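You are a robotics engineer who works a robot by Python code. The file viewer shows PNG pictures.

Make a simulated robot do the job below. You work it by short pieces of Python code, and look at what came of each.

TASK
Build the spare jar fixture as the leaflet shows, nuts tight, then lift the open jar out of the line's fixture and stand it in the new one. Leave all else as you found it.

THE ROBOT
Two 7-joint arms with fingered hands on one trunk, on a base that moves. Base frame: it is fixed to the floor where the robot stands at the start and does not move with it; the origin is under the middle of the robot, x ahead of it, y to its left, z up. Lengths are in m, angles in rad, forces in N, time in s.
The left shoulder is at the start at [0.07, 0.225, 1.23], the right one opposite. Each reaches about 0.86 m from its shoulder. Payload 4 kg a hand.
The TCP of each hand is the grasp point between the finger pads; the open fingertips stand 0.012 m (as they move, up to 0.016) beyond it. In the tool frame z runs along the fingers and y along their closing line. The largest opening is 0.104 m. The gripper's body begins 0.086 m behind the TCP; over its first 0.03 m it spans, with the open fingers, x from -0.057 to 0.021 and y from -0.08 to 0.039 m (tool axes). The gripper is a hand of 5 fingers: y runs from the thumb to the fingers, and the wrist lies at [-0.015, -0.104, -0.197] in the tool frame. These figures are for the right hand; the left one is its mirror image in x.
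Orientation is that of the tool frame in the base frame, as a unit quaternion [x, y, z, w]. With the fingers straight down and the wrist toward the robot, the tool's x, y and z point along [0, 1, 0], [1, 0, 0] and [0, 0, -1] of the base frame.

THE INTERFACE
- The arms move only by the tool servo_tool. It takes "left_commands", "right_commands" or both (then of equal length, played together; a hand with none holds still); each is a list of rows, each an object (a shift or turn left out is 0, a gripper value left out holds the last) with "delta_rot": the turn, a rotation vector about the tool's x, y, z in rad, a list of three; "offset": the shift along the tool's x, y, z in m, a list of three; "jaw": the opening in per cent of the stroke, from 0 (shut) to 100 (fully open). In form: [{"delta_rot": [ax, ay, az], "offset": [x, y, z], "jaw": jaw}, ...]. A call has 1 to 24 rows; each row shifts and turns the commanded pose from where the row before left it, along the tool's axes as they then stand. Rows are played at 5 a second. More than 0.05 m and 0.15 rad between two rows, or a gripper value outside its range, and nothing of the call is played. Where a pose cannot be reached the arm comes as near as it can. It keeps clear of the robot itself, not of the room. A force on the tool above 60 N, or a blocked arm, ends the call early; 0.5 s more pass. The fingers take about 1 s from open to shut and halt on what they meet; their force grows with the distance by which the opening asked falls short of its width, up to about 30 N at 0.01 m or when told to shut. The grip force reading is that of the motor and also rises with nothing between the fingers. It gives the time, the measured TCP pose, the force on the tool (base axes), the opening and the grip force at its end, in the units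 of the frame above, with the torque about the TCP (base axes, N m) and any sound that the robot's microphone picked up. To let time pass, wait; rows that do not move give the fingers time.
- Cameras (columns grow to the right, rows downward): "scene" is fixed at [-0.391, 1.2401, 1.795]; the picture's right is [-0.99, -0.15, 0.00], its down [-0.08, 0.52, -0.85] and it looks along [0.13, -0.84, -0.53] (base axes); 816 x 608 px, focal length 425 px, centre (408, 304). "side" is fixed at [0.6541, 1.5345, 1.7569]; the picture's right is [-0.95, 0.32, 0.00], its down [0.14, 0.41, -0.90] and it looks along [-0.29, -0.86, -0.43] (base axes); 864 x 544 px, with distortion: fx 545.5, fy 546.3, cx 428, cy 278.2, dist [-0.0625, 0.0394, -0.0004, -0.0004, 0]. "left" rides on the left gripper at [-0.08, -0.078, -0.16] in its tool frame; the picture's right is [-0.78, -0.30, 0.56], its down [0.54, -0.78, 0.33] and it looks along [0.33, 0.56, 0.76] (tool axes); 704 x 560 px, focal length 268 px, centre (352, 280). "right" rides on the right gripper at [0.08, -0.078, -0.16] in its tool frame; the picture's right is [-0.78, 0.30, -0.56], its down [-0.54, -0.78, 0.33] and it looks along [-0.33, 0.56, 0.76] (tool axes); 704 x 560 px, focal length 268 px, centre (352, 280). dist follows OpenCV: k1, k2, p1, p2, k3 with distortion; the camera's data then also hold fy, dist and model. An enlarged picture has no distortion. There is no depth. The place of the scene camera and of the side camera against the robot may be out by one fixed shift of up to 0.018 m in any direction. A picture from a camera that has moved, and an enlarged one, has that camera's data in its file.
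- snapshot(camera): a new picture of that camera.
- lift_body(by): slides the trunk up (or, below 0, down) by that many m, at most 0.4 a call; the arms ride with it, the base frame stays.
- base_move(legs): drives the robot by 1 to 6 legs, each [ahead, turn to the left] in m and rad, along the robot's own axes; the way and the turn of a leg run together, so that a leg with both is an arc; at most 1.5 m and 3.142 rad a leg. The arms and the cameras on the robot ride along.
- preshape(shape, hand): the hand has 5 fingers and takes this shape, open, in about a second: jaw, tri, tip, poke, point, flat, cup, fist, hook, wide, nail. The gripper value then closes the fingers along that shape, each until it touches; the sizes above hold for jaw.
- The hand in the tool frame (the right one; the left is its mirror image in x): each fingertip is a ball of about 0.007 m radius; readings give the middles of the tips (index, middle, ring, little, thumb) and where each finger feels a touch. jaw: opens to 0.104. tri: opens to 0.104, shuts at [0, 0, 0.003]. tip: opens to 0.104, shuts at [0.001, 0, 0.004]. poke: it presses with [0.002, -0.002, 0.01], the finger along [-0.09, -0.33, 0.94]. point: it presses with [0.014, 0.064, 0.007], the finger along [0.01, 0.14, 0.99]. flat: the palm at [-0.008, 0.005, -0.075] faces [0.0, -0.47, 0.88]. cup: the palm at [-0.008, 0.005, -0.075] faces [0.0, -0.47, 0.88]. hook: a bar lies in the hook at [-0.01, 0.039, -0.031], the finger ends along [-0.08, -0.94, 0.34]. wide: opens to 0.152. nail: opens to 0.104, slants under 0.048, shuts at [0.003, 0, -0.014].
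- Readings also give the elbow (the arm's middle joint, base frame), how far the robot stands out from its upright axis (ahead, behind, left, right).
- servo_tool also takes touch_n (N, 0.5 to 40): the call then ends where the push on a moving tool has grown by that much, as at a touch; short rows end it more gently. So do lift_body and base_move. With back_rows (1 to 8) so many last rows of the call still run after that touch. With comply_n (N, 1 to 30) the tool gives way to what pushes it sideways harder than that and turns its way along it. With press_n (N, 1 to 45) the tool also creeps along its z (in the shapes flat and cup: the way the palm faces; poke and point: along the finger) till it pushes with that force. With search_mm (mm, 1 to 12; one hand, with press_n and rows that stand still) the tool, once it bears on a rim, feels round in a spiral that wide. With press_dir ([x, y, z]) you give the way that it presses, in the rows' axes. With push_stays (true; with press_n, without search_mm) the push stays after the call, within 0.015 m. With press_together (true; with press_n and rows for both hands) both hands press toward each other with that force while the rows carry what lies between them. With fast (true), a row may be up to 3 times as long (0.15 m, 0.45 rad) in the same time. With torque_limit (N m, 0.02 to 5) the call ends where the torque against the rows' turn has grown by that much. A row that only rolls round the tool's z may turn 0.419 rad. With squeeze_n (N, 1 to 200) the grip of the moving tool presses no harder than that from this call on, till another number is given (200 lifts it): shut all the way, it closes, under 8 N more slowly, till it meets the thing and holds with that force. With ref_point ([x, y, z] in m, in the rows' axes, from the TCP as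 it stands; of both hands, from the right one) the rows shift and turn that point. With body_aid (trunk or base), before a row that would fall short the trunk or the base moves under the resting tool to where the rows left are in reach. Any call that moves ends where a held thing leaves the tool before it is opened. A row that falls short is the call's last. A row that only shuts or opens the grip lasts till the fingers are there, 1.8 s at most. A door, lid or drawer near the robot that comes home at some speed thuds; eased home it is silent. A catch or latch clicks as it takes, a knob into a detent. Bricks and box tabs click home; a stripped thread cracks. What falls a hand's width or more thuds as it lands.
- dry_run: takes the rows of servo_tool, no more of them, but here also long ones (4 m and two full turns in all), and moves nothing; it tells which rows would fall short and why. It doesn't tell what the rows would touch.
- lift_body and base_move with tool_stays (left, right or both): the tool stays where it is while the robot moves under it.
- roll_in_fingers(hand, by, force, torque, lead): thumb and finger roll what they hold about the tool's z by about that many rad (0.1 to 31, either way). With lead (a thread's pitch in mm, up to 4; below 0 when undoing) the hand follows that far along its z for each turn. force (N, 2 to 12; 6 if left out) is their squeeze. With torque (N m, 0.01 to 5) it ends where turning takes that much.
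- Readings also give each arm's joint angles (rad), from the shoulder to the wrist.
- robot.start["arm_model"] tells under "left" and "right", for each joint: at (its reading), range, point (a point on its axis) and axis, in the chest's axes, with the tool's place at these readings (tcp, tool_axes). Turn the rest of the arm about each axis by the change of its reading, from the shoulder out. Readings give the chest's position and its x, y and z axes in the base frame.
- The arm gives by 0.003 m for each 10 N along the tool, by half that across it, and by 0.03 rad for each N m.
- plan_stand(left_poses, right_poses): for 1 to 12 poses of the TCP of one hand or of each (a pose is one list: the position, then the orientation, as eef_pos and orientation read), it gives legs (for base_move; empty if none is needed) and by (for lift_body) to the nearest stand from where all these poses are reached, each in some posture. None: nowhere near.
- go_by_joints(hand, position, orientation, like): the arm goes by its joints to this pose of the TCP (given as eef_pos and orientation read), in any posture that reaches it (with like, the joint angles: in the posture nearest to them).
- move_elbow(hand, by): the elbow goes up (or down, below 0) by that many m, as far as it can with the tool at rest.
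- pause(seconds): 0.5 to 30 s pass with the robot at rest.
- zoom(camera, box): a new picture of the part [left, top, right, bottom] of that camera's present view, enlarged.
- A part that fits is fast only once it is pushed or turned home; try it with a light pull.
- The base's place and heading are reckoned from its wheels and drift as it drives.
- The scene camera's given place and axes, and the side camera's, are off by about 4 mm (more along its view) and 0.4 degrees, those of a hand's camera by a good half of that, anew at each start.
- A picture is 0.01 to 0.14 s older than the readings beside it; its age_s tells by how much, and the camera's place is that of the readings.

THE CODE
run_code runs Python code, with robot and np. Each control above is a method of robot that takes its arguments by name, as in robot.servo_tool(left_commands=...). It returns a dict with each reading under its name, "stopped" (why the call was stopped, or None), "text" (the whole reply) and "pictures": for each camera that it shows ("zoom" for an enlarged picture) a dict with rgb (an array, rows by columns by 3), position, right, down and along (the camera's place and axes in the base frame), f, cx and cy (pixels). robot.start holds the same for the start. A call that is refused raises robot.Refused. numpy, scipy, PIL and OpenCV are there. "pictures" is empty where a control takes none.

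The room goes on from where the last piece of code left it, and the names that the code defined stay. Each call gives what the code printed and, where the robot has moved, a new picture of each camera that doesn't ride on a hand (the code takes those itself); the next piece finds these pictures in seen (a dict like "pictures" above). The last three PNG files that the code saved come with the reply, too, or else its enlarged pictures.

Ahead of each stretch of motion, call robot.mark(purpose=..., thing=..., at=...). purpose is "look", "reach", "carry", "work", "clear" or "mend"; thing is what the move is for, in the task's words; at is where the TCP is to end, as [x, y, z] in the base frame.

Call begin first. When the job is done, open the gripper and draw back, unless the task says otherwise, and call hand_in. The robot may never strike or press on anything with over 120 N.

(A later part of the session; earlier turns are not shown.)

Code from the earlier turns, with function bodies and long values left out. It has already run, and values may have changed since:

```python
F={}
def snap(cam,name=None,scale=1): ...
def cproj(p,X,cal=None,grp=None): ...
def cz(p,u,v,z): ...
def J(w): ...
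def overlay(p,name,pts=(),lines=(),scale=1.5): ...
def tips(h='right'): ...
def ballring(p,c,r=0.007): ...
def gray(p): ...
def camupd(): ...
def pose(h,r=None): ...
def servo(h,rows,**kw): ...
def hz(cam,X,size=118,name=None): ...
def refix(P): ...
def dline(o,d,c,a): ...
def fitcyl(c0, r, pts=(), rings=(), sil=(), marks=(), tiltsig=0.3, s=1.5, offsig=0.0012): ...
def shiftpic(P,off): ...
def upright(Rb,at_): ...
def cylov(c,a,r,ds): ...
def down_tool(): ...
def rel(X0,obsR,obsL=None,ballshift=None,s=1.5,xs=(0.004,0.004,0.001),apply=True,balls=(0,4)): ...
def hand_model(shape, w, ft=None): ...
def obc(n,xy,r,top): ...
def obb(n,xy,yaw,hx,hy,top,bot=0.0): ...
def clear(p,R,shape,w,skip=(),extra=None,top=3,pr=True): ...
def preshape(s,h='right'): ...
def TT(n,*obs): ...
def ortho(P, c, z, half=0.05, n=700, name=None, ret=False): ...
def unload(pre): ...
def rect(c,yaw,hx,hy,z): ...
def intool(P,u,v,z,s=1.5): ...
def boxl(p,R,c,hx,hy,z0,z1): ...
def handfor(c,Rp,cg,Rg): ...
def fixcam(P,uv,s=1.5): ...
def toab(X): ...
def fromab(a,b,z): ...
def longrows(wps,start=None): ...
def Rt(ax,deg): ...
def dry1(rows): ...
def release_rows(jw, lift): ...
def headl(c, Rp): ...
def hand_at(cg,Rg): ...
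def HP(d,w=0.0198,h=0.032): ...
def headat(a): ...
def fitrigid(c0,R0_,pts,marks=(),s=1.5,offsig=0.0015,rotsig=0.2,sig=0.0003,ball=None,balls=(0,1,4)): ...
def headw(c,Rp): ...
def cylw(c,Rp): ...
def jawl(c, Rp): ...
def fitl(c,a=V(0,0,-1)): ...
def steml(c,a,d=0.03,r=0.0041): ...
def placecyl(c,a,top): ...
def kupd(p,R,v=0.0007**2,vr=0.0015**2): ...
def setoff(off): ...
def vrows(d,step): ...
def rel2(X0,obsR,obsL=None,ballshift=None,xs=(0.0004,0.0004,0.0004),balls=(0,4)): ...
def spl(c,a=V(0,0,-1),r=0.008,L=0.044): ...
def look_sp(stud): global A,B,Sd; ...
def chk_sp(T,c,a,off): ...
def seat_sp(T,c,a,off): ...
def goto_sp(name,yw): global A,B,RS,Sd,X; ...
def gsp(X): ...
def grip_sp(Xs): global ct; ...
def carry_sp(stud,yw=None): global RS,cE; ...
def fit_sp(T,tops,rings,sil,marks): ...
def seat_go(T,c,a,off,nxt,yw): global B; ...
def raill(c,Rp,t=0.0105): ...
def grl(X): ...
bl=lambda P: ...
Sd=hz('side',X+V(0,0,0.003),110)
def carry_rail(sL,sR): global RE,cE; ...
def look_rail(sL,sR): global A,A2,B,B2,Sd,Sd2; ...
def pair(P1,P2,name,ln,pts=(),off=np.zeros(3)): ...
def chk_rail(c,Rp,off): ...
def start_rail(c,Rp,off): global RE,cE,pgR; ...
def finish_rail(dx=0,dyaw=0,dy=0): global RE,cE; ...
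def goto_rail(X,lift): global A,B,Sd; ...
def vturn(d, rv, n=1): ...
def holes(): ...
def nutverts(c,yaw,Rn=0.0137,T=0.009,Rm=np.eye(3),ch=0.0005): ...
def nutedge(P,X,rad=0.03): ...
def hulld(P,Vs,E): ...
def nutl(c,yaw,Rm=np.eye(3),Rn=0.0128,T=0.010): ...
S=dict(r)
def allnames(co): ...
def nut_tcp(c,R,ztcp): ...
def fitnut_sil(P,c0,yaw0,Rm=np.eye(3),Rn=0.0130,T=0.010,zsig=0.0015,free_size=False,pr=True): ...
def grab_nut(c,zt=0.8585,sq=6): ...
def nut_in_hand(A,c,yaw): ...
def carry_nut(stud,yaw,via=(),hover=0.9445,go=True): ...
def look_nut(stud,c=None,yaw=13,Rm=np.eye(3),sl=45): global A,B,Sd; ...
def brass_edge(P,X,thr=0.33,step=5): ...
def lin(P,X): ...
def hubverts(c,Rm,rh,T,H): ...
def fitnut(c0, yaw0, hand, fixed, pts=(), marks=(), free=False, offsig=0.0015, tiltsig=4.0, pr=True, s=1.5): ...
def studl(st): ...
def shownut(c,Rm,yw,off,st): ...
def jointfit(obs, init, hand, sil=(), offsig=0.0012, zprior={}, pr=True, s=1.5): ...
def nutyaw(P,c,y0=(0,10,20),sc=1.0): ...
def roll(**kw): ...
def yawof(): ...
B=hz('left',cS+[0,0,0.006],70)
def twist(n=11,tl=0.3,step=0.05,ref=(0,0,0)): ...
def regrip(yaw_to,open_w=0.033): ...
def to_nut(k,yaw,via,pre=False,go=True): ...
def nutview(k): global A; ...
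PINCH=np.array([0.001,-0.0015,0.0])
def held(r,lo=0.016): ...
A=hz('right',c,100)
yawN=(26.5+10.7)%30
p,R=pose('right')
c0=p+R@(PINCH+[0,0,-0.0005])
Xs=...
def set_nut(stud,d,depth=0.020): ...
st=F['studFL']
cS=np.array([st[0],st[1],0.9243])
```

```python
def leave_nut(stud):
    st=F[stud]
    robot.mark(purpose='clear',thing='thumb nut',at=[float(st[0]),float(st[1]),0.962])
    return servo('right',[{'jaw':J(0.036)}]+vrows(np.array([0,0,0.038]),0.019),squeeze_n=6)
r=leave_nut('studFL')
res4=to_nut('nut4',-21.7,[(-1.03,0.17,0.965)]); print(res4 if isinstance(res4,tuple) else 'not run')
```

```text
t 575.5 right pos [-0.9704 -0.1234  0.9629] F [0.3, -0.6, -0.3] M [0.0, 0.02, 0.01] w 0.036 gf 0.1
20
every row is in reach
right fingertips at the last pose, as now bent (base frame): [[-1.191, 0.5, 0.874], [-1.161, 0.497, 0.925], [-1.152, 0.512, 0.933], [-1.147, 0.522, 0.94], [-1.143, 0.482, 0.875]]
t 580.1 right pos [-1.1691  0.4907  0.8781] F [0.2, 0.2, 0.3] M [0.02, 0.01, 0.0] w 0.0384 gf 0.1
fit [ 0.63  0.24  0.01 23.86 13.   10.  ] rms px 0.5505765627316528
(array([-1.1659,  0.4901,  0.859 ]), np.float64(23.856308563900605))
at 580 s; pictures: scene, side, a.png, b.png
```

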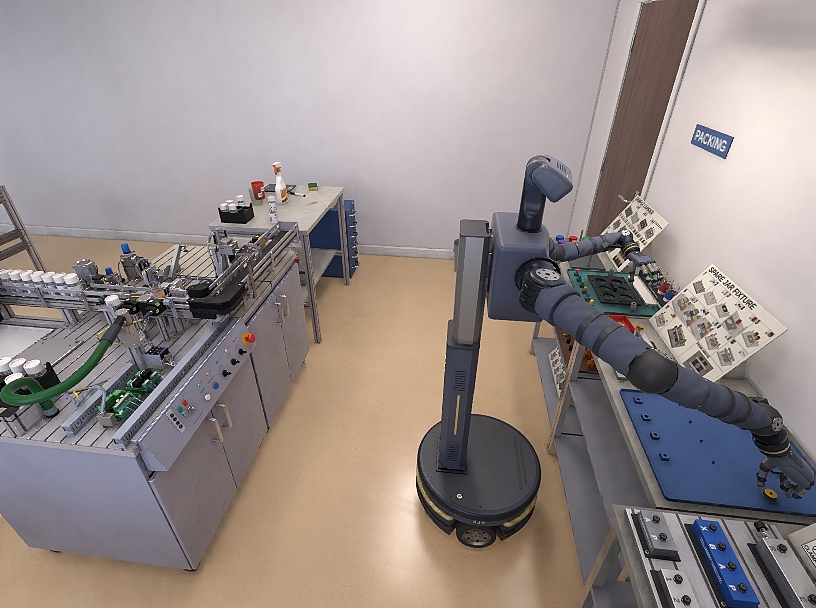

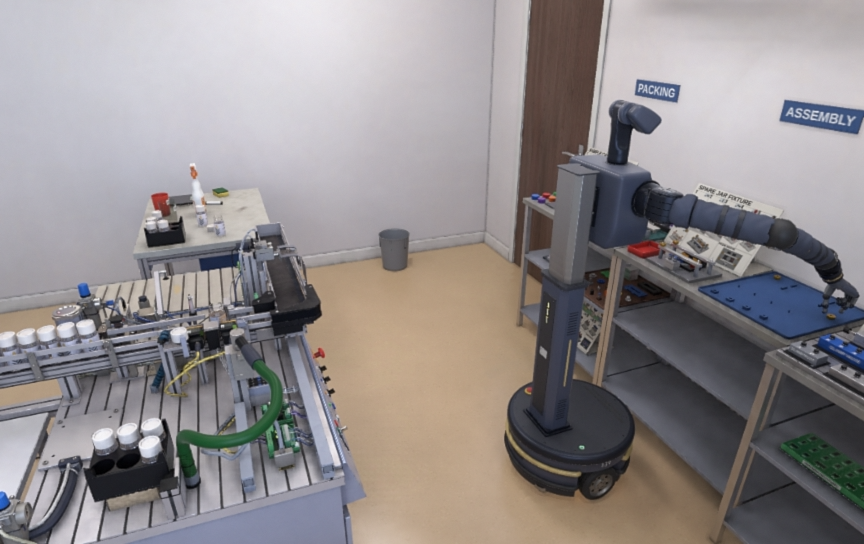

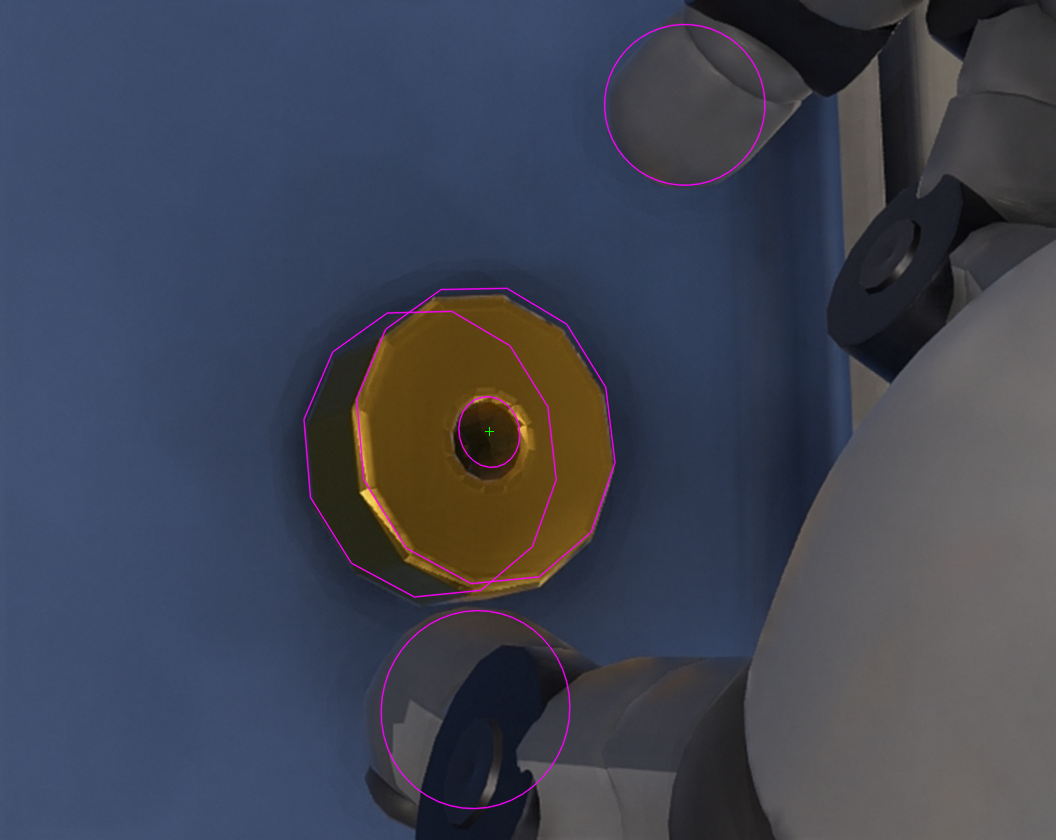

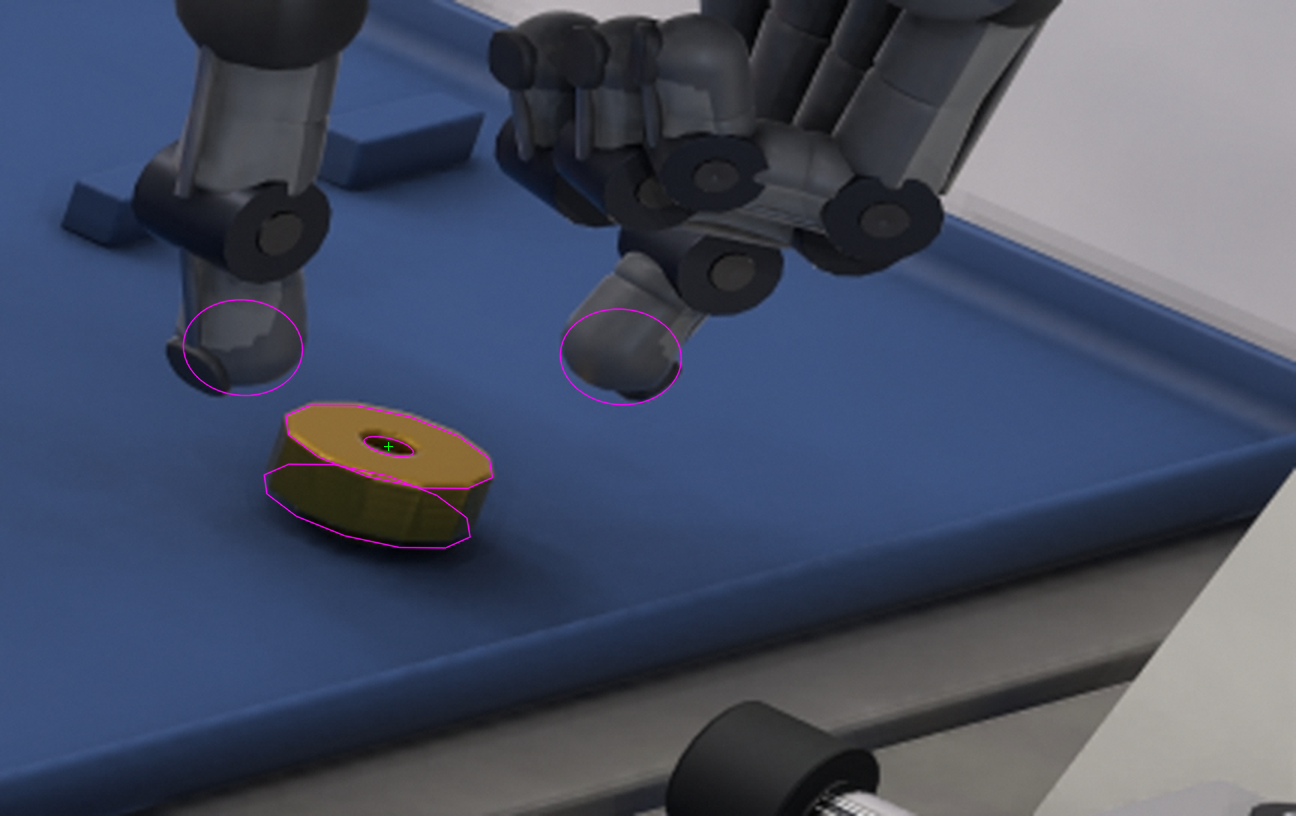

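```python
r=grab_nut(np.array([-1.1659,0.4901,0.859]),zt=0.8583)
p,R=pose('right'); c=p+R@PINCH; c[2]=0.859; T=tips('right')
A=hz('right',c,100); A_pick=A
cf=cz(A,*np.array(cproj(A,c)[:2]),0.859)
overlay(A,'d.png',[c],nutl(c,23.6)+[ballring(A,T[0]),ballring(A,T[4])])
if held(r) and abs(r['right_touch'][0][0])<0.003 and abs(r['right_touch'][4][0])<0.003:
    rows=carry_nut('studBR',-8,via=[(-1.09,0.25,0.968)],hover=0.946)
    r=servo('right',rows+[{'offset':[0,0,0]}]*2)
    yawN=(23.6+13.7)%30
    look_nut('studBR',yaw=yawN,sl=30)
```

```text
d mm [  2.1   0.9 -19.8]
t 581.6 right pos [-1.1659  0.4924  0.8576] F [-0.1, 0.2, 0.2] M [0.01, 0.01, -0.01] w 0.0384 gf 0.1
t 583.1 right pos [-1.1656  0.4926  0.8571] F [-0.06, -0.06, -0.01] M [0.0, -0.03, 0.0] w 0.02 gf 6.0
  | right_touch: [[-0.0002, 0.0124, 0.004], -, -, -, [-0.0006, -0.0129, 0.0028]]
16
every row is in reach
right fingertips at the last pose, as now bent (base frame): [[-1.055, 0.074, 0.942], [-1.034, 0.079, 0.998], [-1.027, 0.095, 1.006], [-1.025, 0.106, 1.012], [-1.02, 0.069, 0.943]]
t 586.9 right pos [-1.0386  0.0709  0.9451] F [-0.11, -0.45, -0.72] M [0.04, 0.02, 0.01] w 0.0196 gf 6.2
  | right_touch: [[-0.0004, 0.0125, 0.0039], -, -, -, [-0.0001, -0.0125, 0.0026]]
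at 587 s; pictures: scene, side, a.png, b.png, c.png
```

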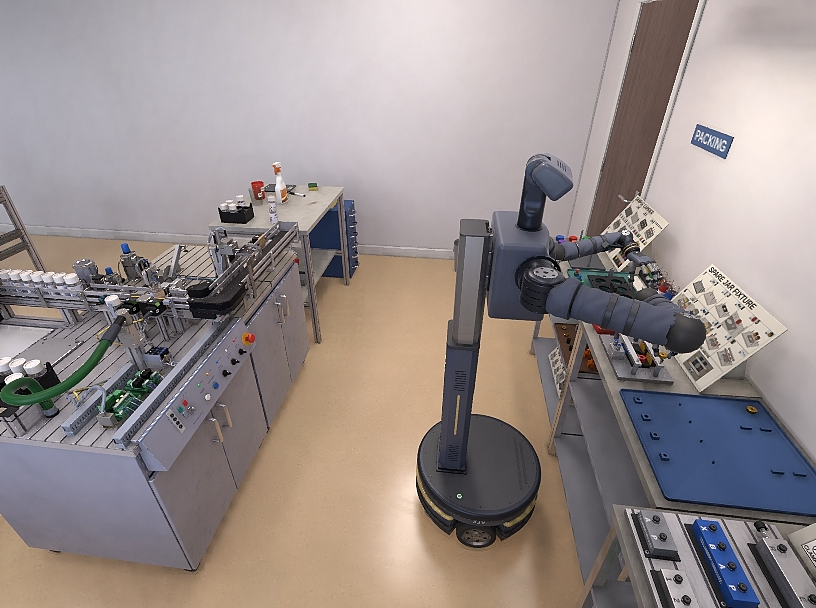

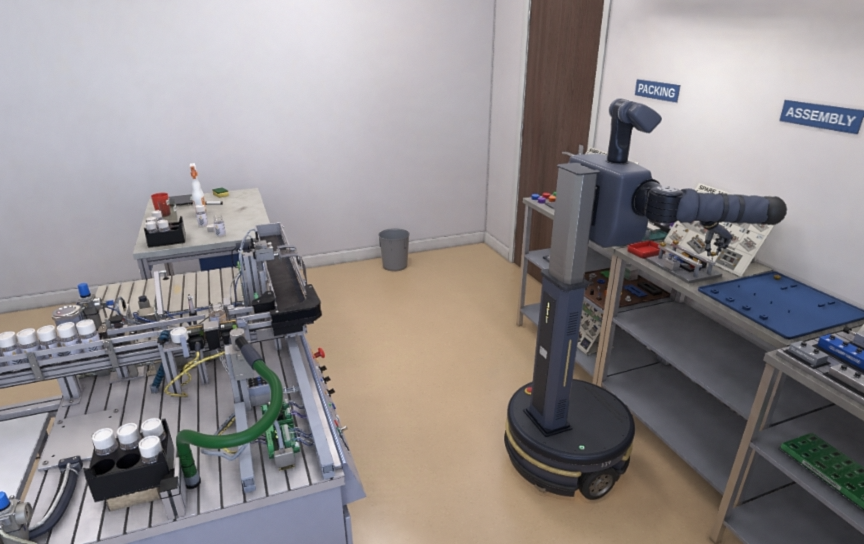

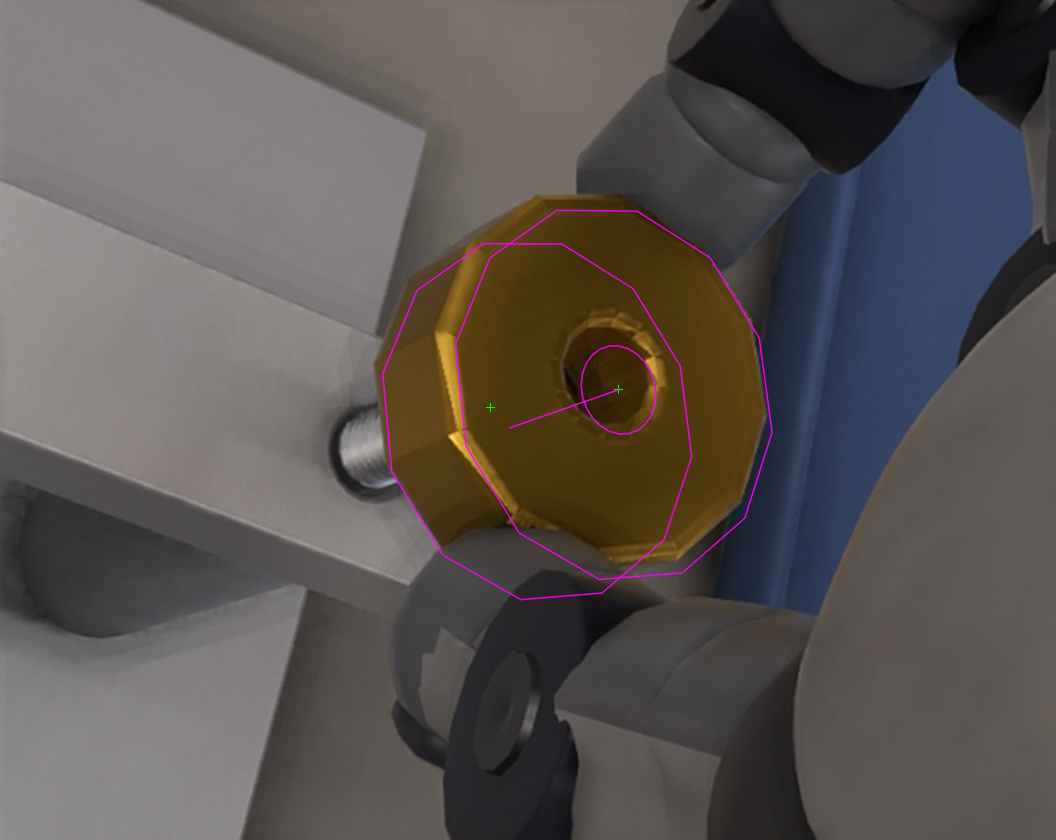

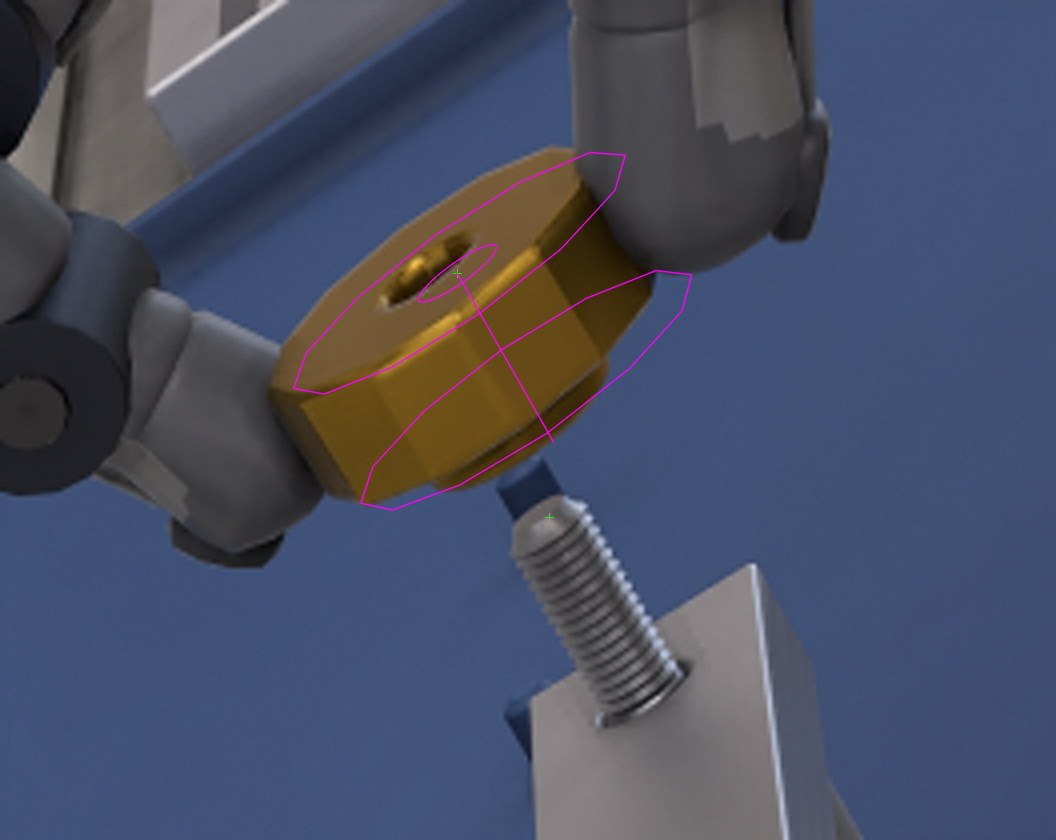

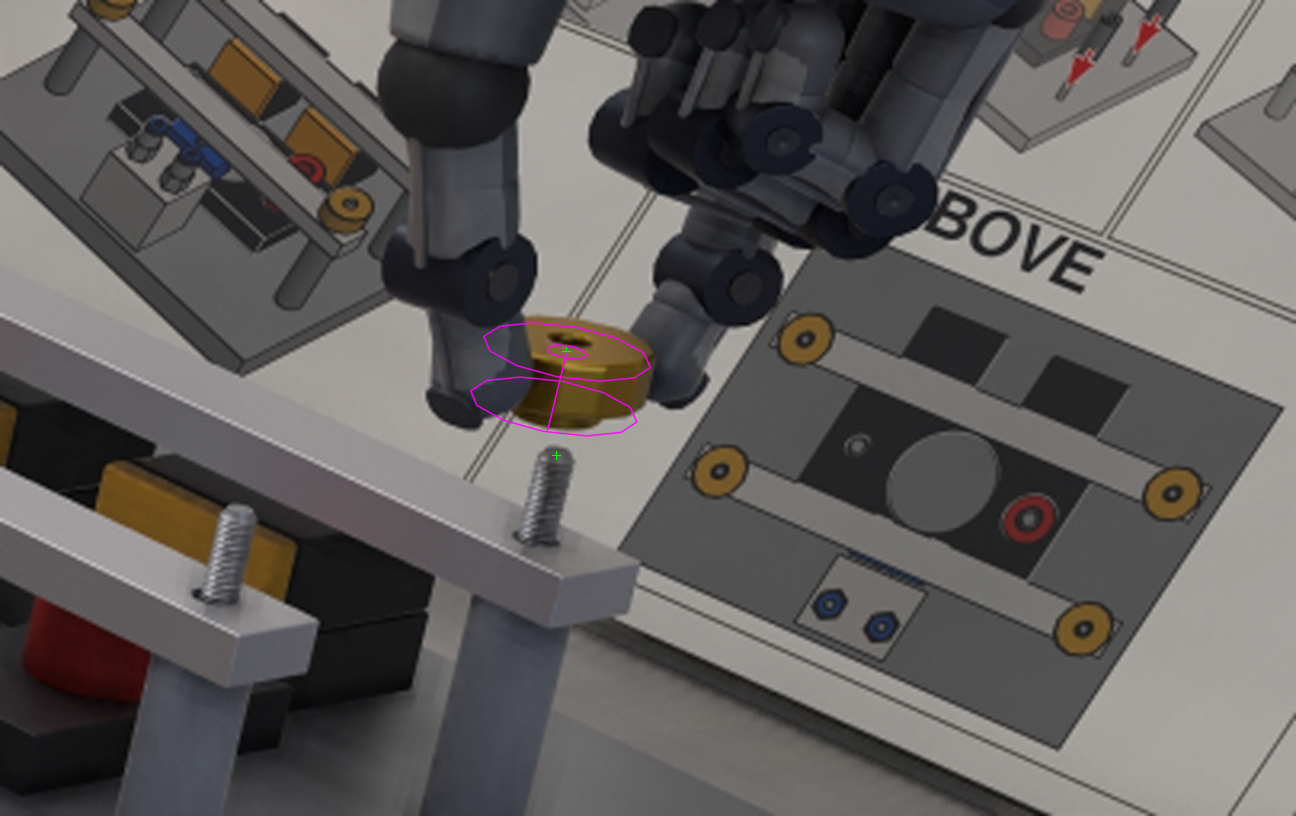

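```python
st=np.array(F['studBR']); p,R=pose('right'); c0=p+R@(PINCH+[0,0,-0.0005])
Xs,offN=jointfit([('nut',A,609,374),('nut',B,428,268),('nut',Sd,569,342,0.4),('hole',A,372,451,0.35),('hole',B,643,693),('hole',Sd,537,539,0.4),('stud',Sd,556,453,0.4),('stud',B,540,509)],
  {'nut':c0,'hole':st+[0,0,-0.0159],'stud':st},[A],sil=[('stud',A,372,447),('stud',B,635,680),('stud',Sd,544,515)],zprior={'stud':(0,[0.0005,0.0005,0.0004]),'hole':(0,[0.0007,0.0007,0.0003])})
print(np.round((Xs['stud']-Xs['nut'])*1e3,1), R[:,2])
cN,RmN,yN,off2,Es=fitnut(Xs['nut'],yawN,[],[B,Sd],pts=[(B,428,268)],offsig=0.00001)
```

```text
{'nut': [-1.0385, 0.0691, 0.9471], 'hole': [-1.0403, 0.0704, 0.9106], 'stud': [-1.0404, 0.0704, 0.9268]} off [-0.8  0.9  0.6] res [-0.2 -0.2  0.6  0.   0.7 -0.5  0.4 -0.5  0.9  0.5 -0.1  0.3  1.  -0.2  0.3  1.3  0.4  0.4 -0.5 -0.7  0.2  1.3 -0.4  0.1  0.8 -0.7  0.8  0.5]
[ -1.9   1.3 -20.3] [-0.0016  0.005  -1.    ]
top [-1.0386  0.0684  0.9476] yaw -4.7 tilt xy [ 0.7 -4.8] off [0. 0. 0.] dims [12.7 10.  13.8  7.2] bottom [-1.0374  0.0686  0.9338]
at 587 s; pictures: none, as the robot has not moved
```

```python
F['studBR']=Xs['stud']*[1,1,0]+[0,0,0.9263]
r=set_nut('studBR',[-0.0017,0.0013],depth=0.023)
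```

```text
t 589.6 right pos [-1.0403  0.0734  0.9264] F [0.2, -0.8, 1.0] M [0.02, 0.02, 0.03] w 0.0192 gf 6.0
  | right_touch: [[-0.0004, 0.0132, 0.0042], -, -, -, [0.0003, -0.0128, 0.0026]]
  | stopped in row 11 (right hand): the force on the tool changed by as much as was asked; the commanded pose now lies on the row's line, as far along as the tool got
went down mm [ -1.7   2.5 -18.7]
at 590 s; pictures: scene, side, a.png, b.png, c.png
```

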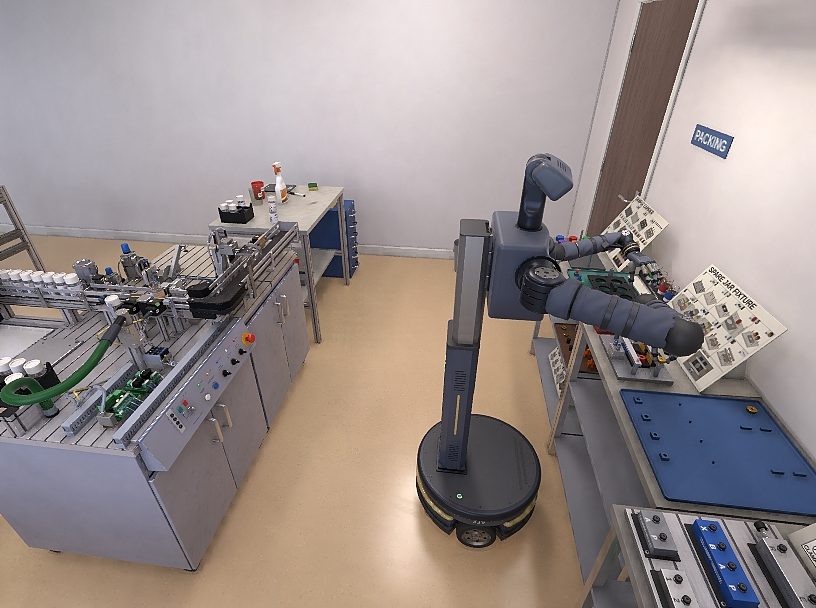

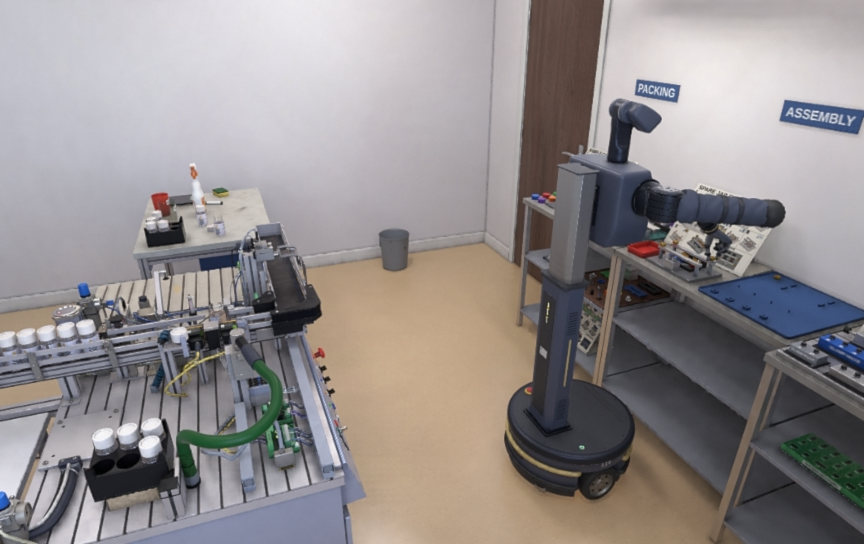

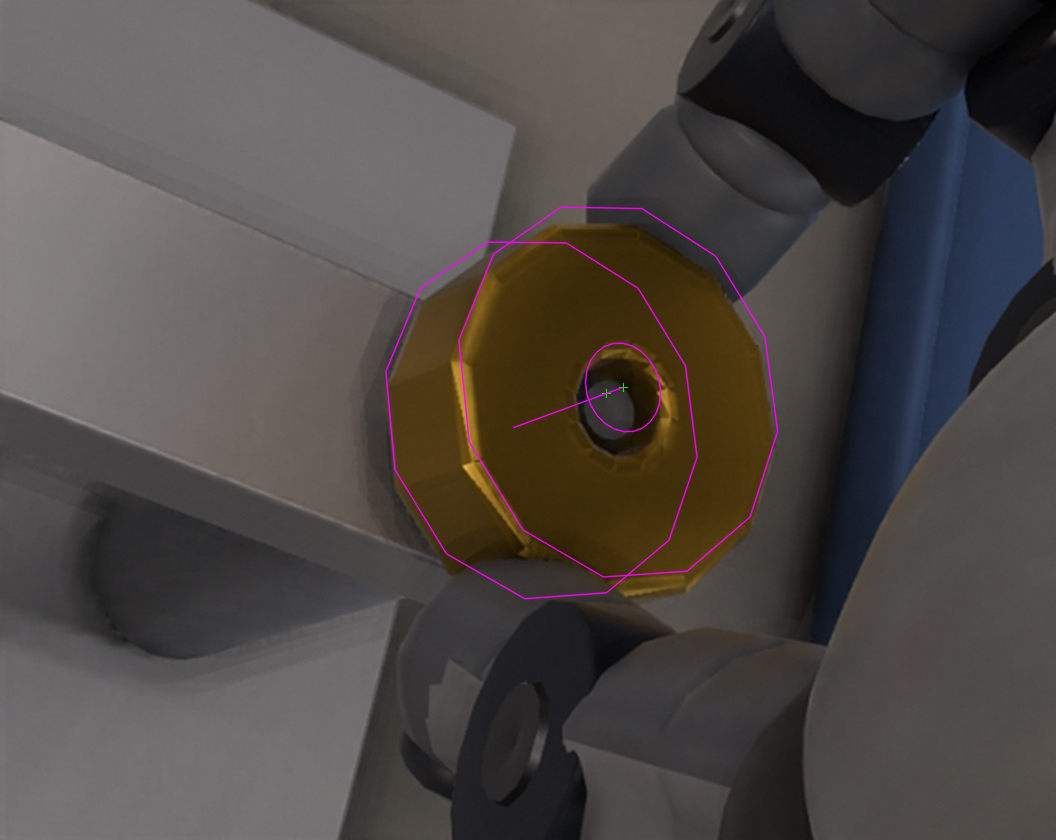

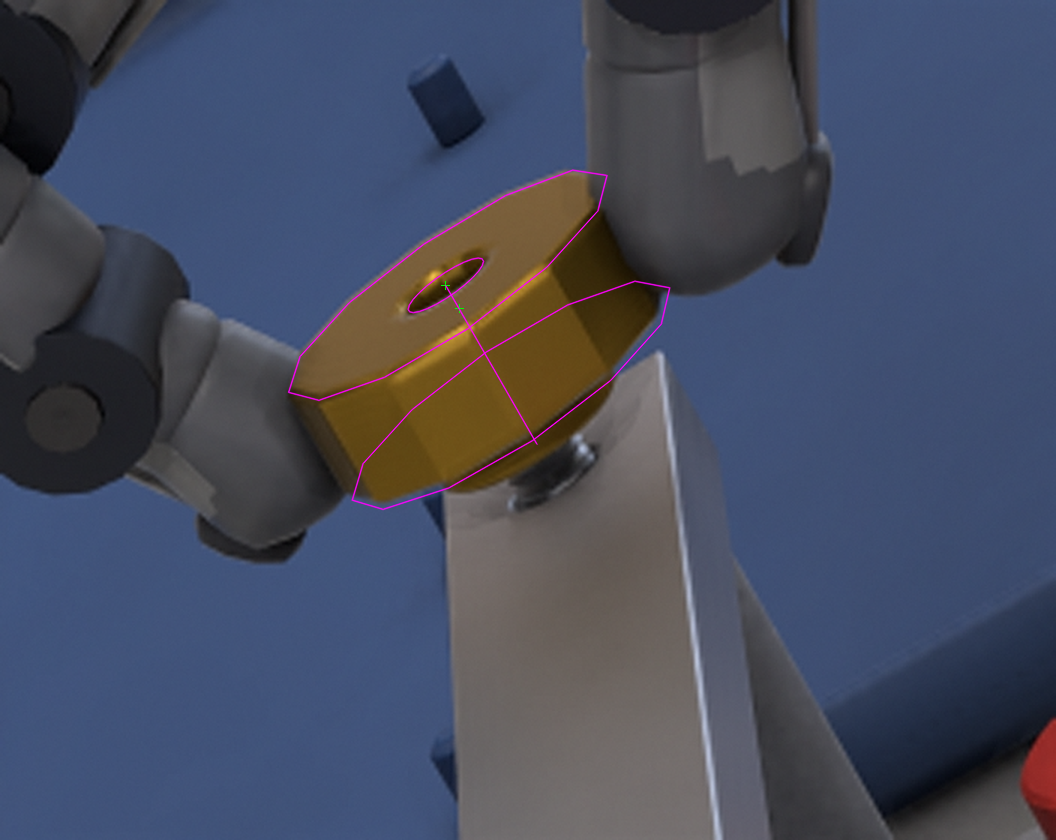

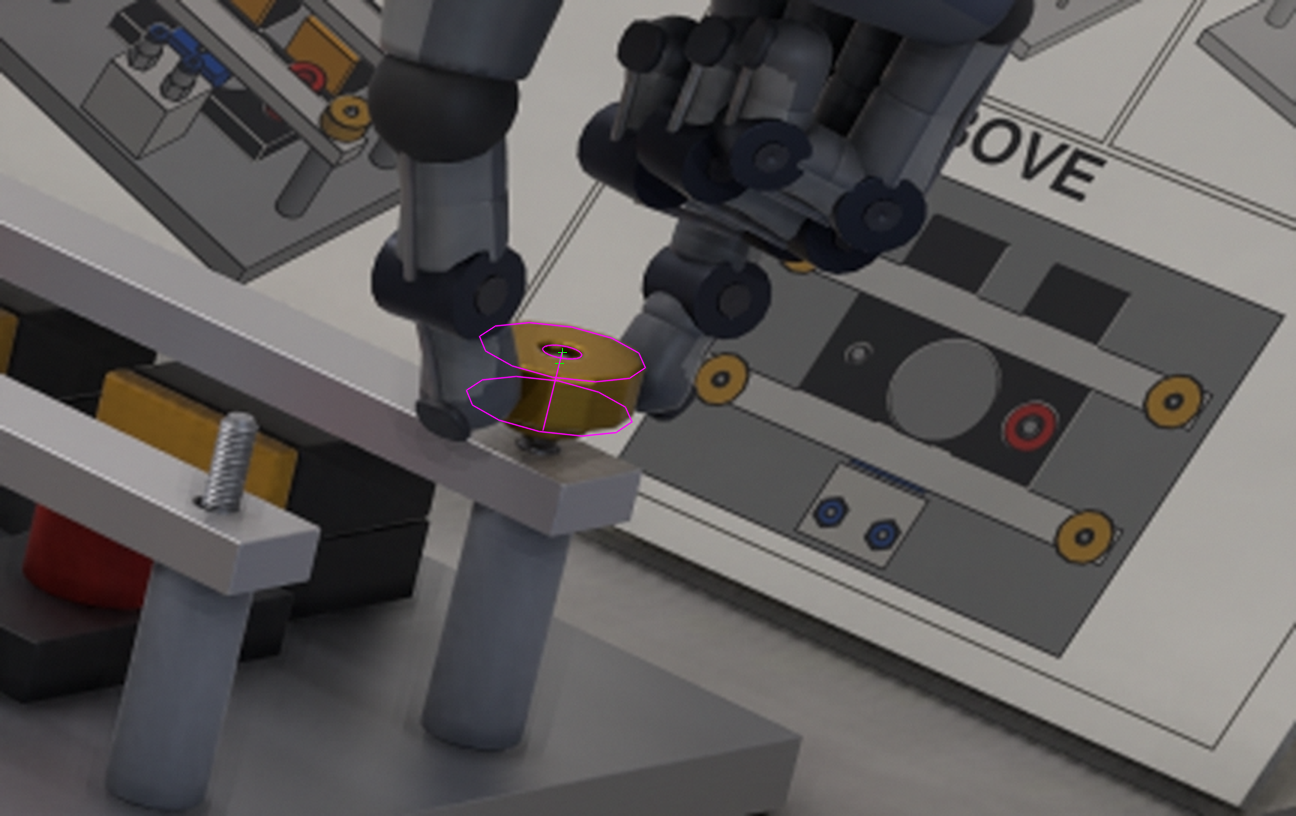

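```python
robot.mark(purpose='work',thing='thumb nut',at=[-1.040,0.073,0.923])
r=roll(by=26,force=6,lead=1.0)
st=F['studBR']; cS=np.array([st[0],st[1],0.9243]); look_nut('studBR',c=cS,yaw=0,sl=30)
```

```text
t 662.4 right pos [-1.0256  0.0574  0.9258] F [-0.76, -1.19, -0.1] M [0.0, 0.0, 0.03] w 0.0002 gf 9.3
  | fingers rolled: 21.991
  | strokes: 30
  | stopped: the grip shut on nothing
{'stopped': 'the grip shut on nothing', 'time': 662.4, 'robot x, y, heading': [-0.5141, -0.0058, -3.127], 'fingers rolled': 21.991, 'strokes': 30}
at 662 s; pictures: scene, side, a.png, b.png, c.png
```

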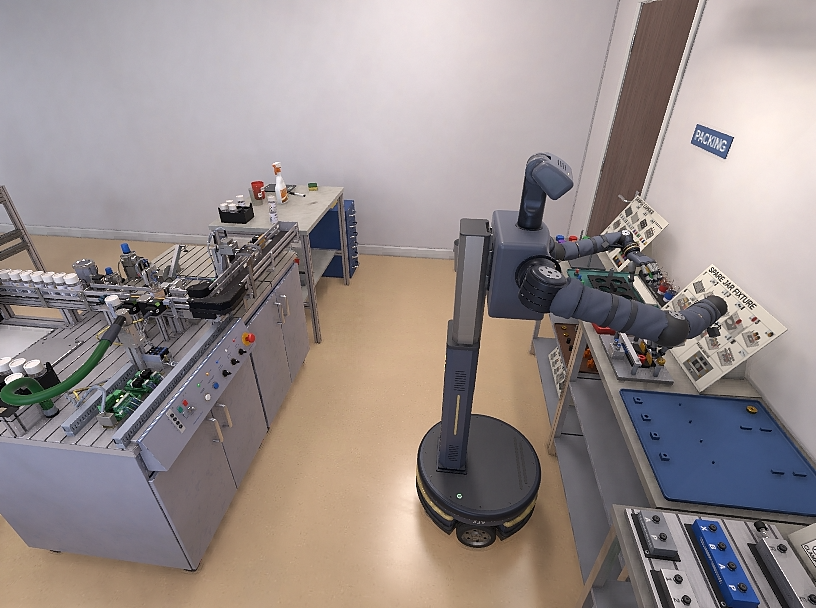

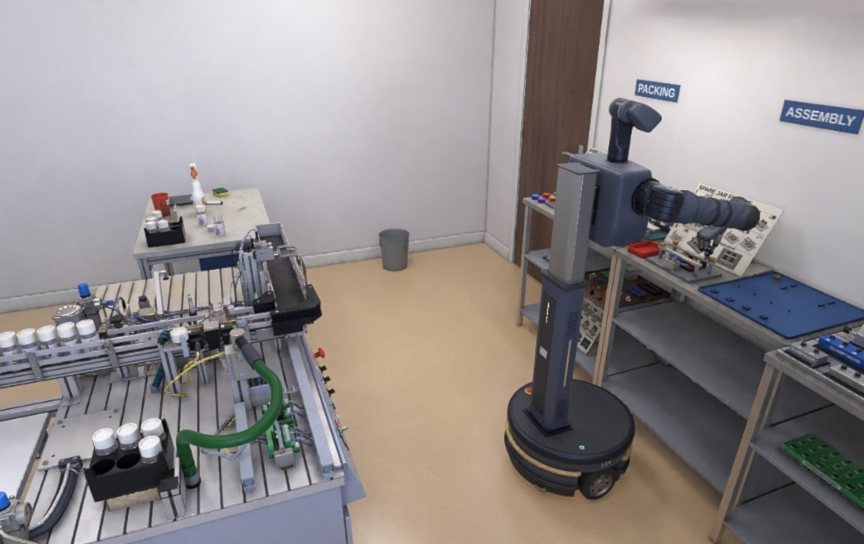

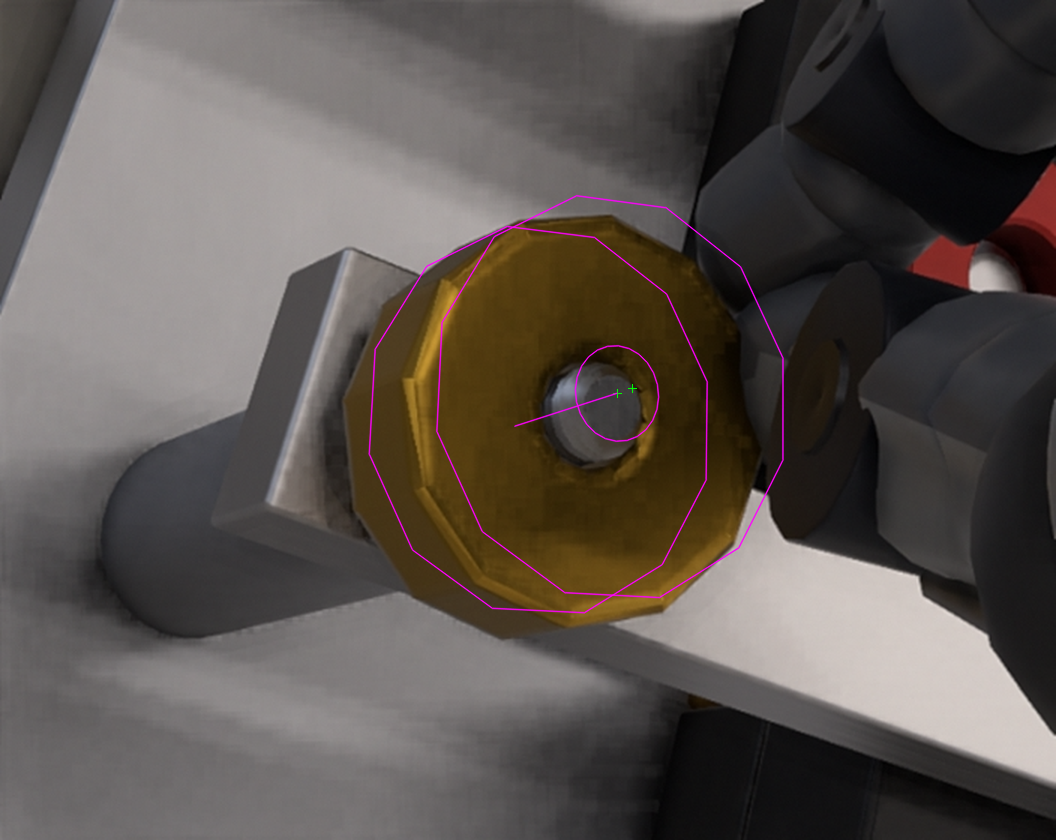

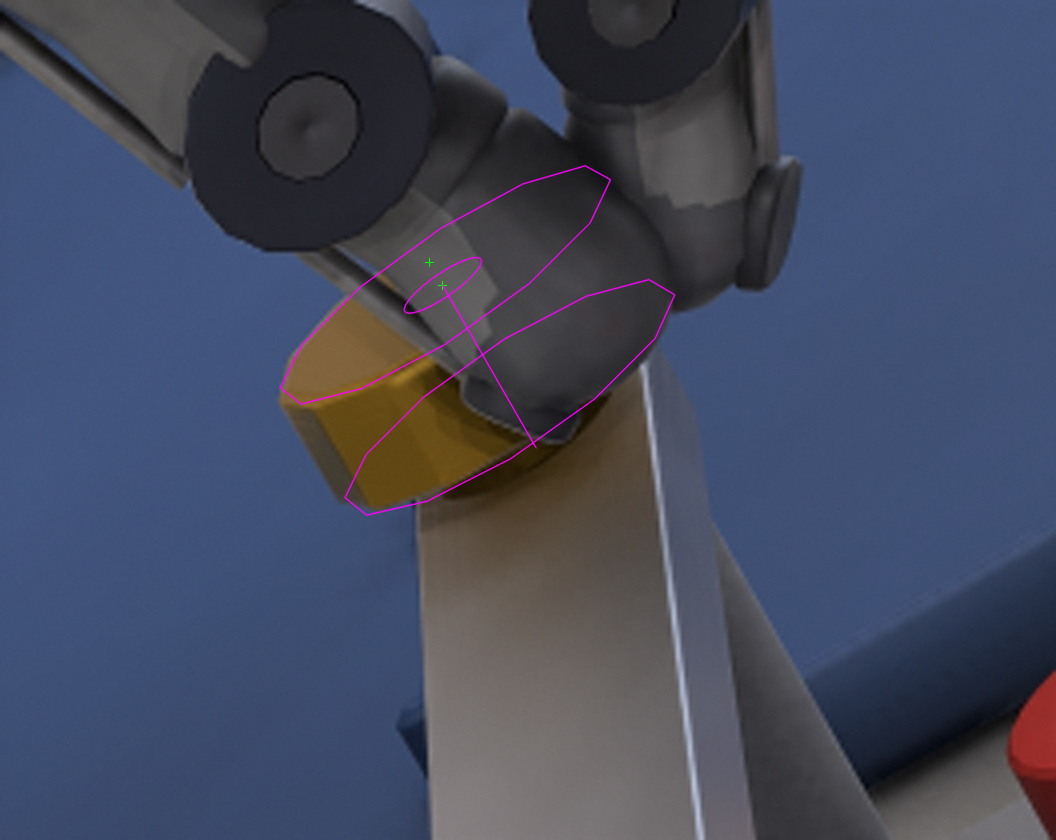

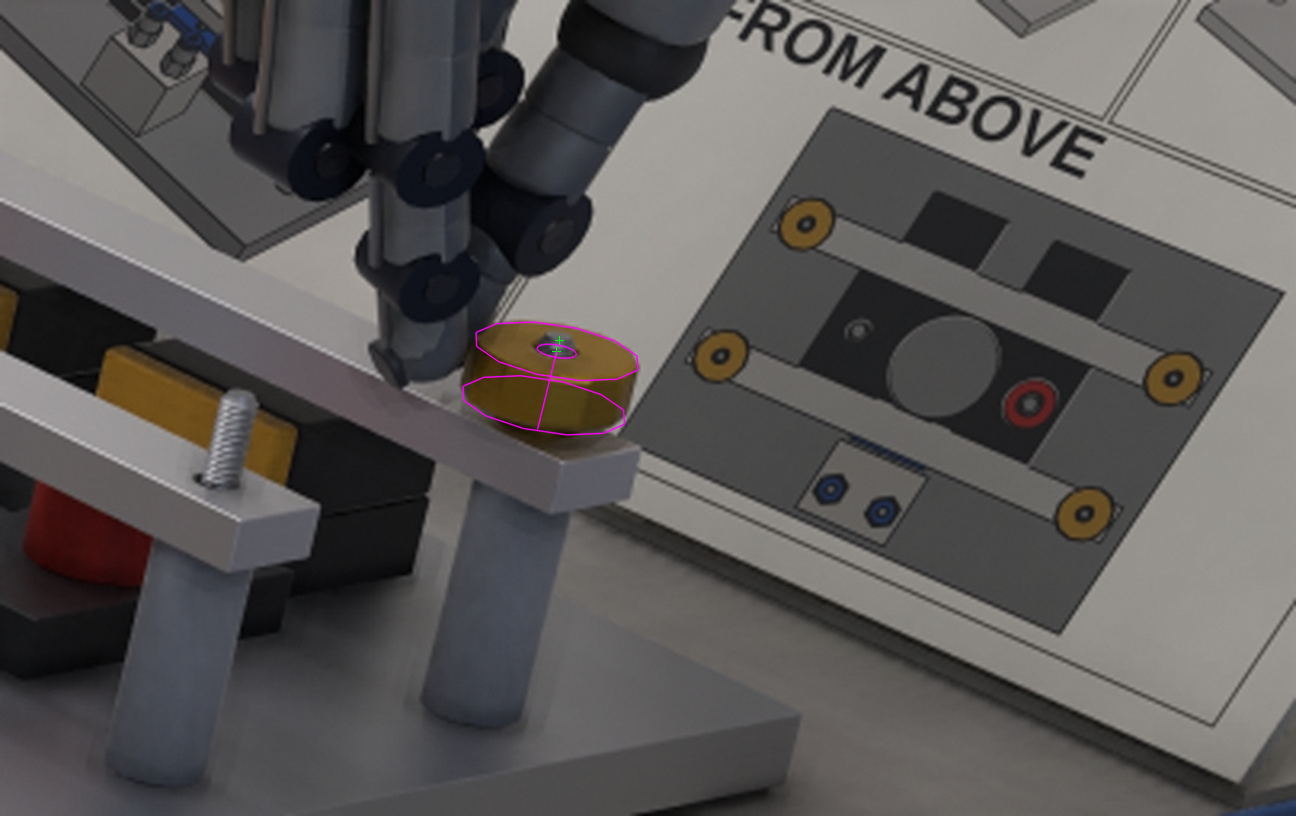

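```python
print(yawof(), pose('right'), S['right_joint angles'], S['right_elbow'], S['right_fingertips'])
print(robot.start['arm_model']['right']['range'])
S1=hz('side',np.array([-1.0,0.03,1.03]),200); overlay(S1,'a.png')
C1=hz('scene',np.array([-1.0,0.03,1.03]),220); overlay(C1,'b.png')
Bq=snap('left'); overlay(Bq,'c.png')
```

```text
172.94314897765634 (array([-1.0256,  0.0574,  0.9258]), array([[ 0.1229,  0.9924,  0.0011],
       [ 0.9924, -0.1229,  0.0002],
       [ 0.0004,  0.001 , -1.    ]])) [1.367, 0.208, -1.58, 1.009, -1.187, 1.801, 0.974] [-0.9104, 0.2678, 1.1725] [[0.0018, 0.0017, 0.0032], [-0.0093, -0.0031, -0.0579], [-0.0243, -0.005, -0.0653], [-0.037, -0.006, -0.0702], [-0.0036, -0.0062, 0.0033]]
[[-1.15192, 2.96706], [-0.40143, 2.56563], [-2.56563, 2.56563], [0.03491, 2.51327], [-2.86234, 2.86234], [-2.00713, 2.00713], [-3.00197, 3.00197]]
at 662 s; pictures: a.png, b.png, c.png
```

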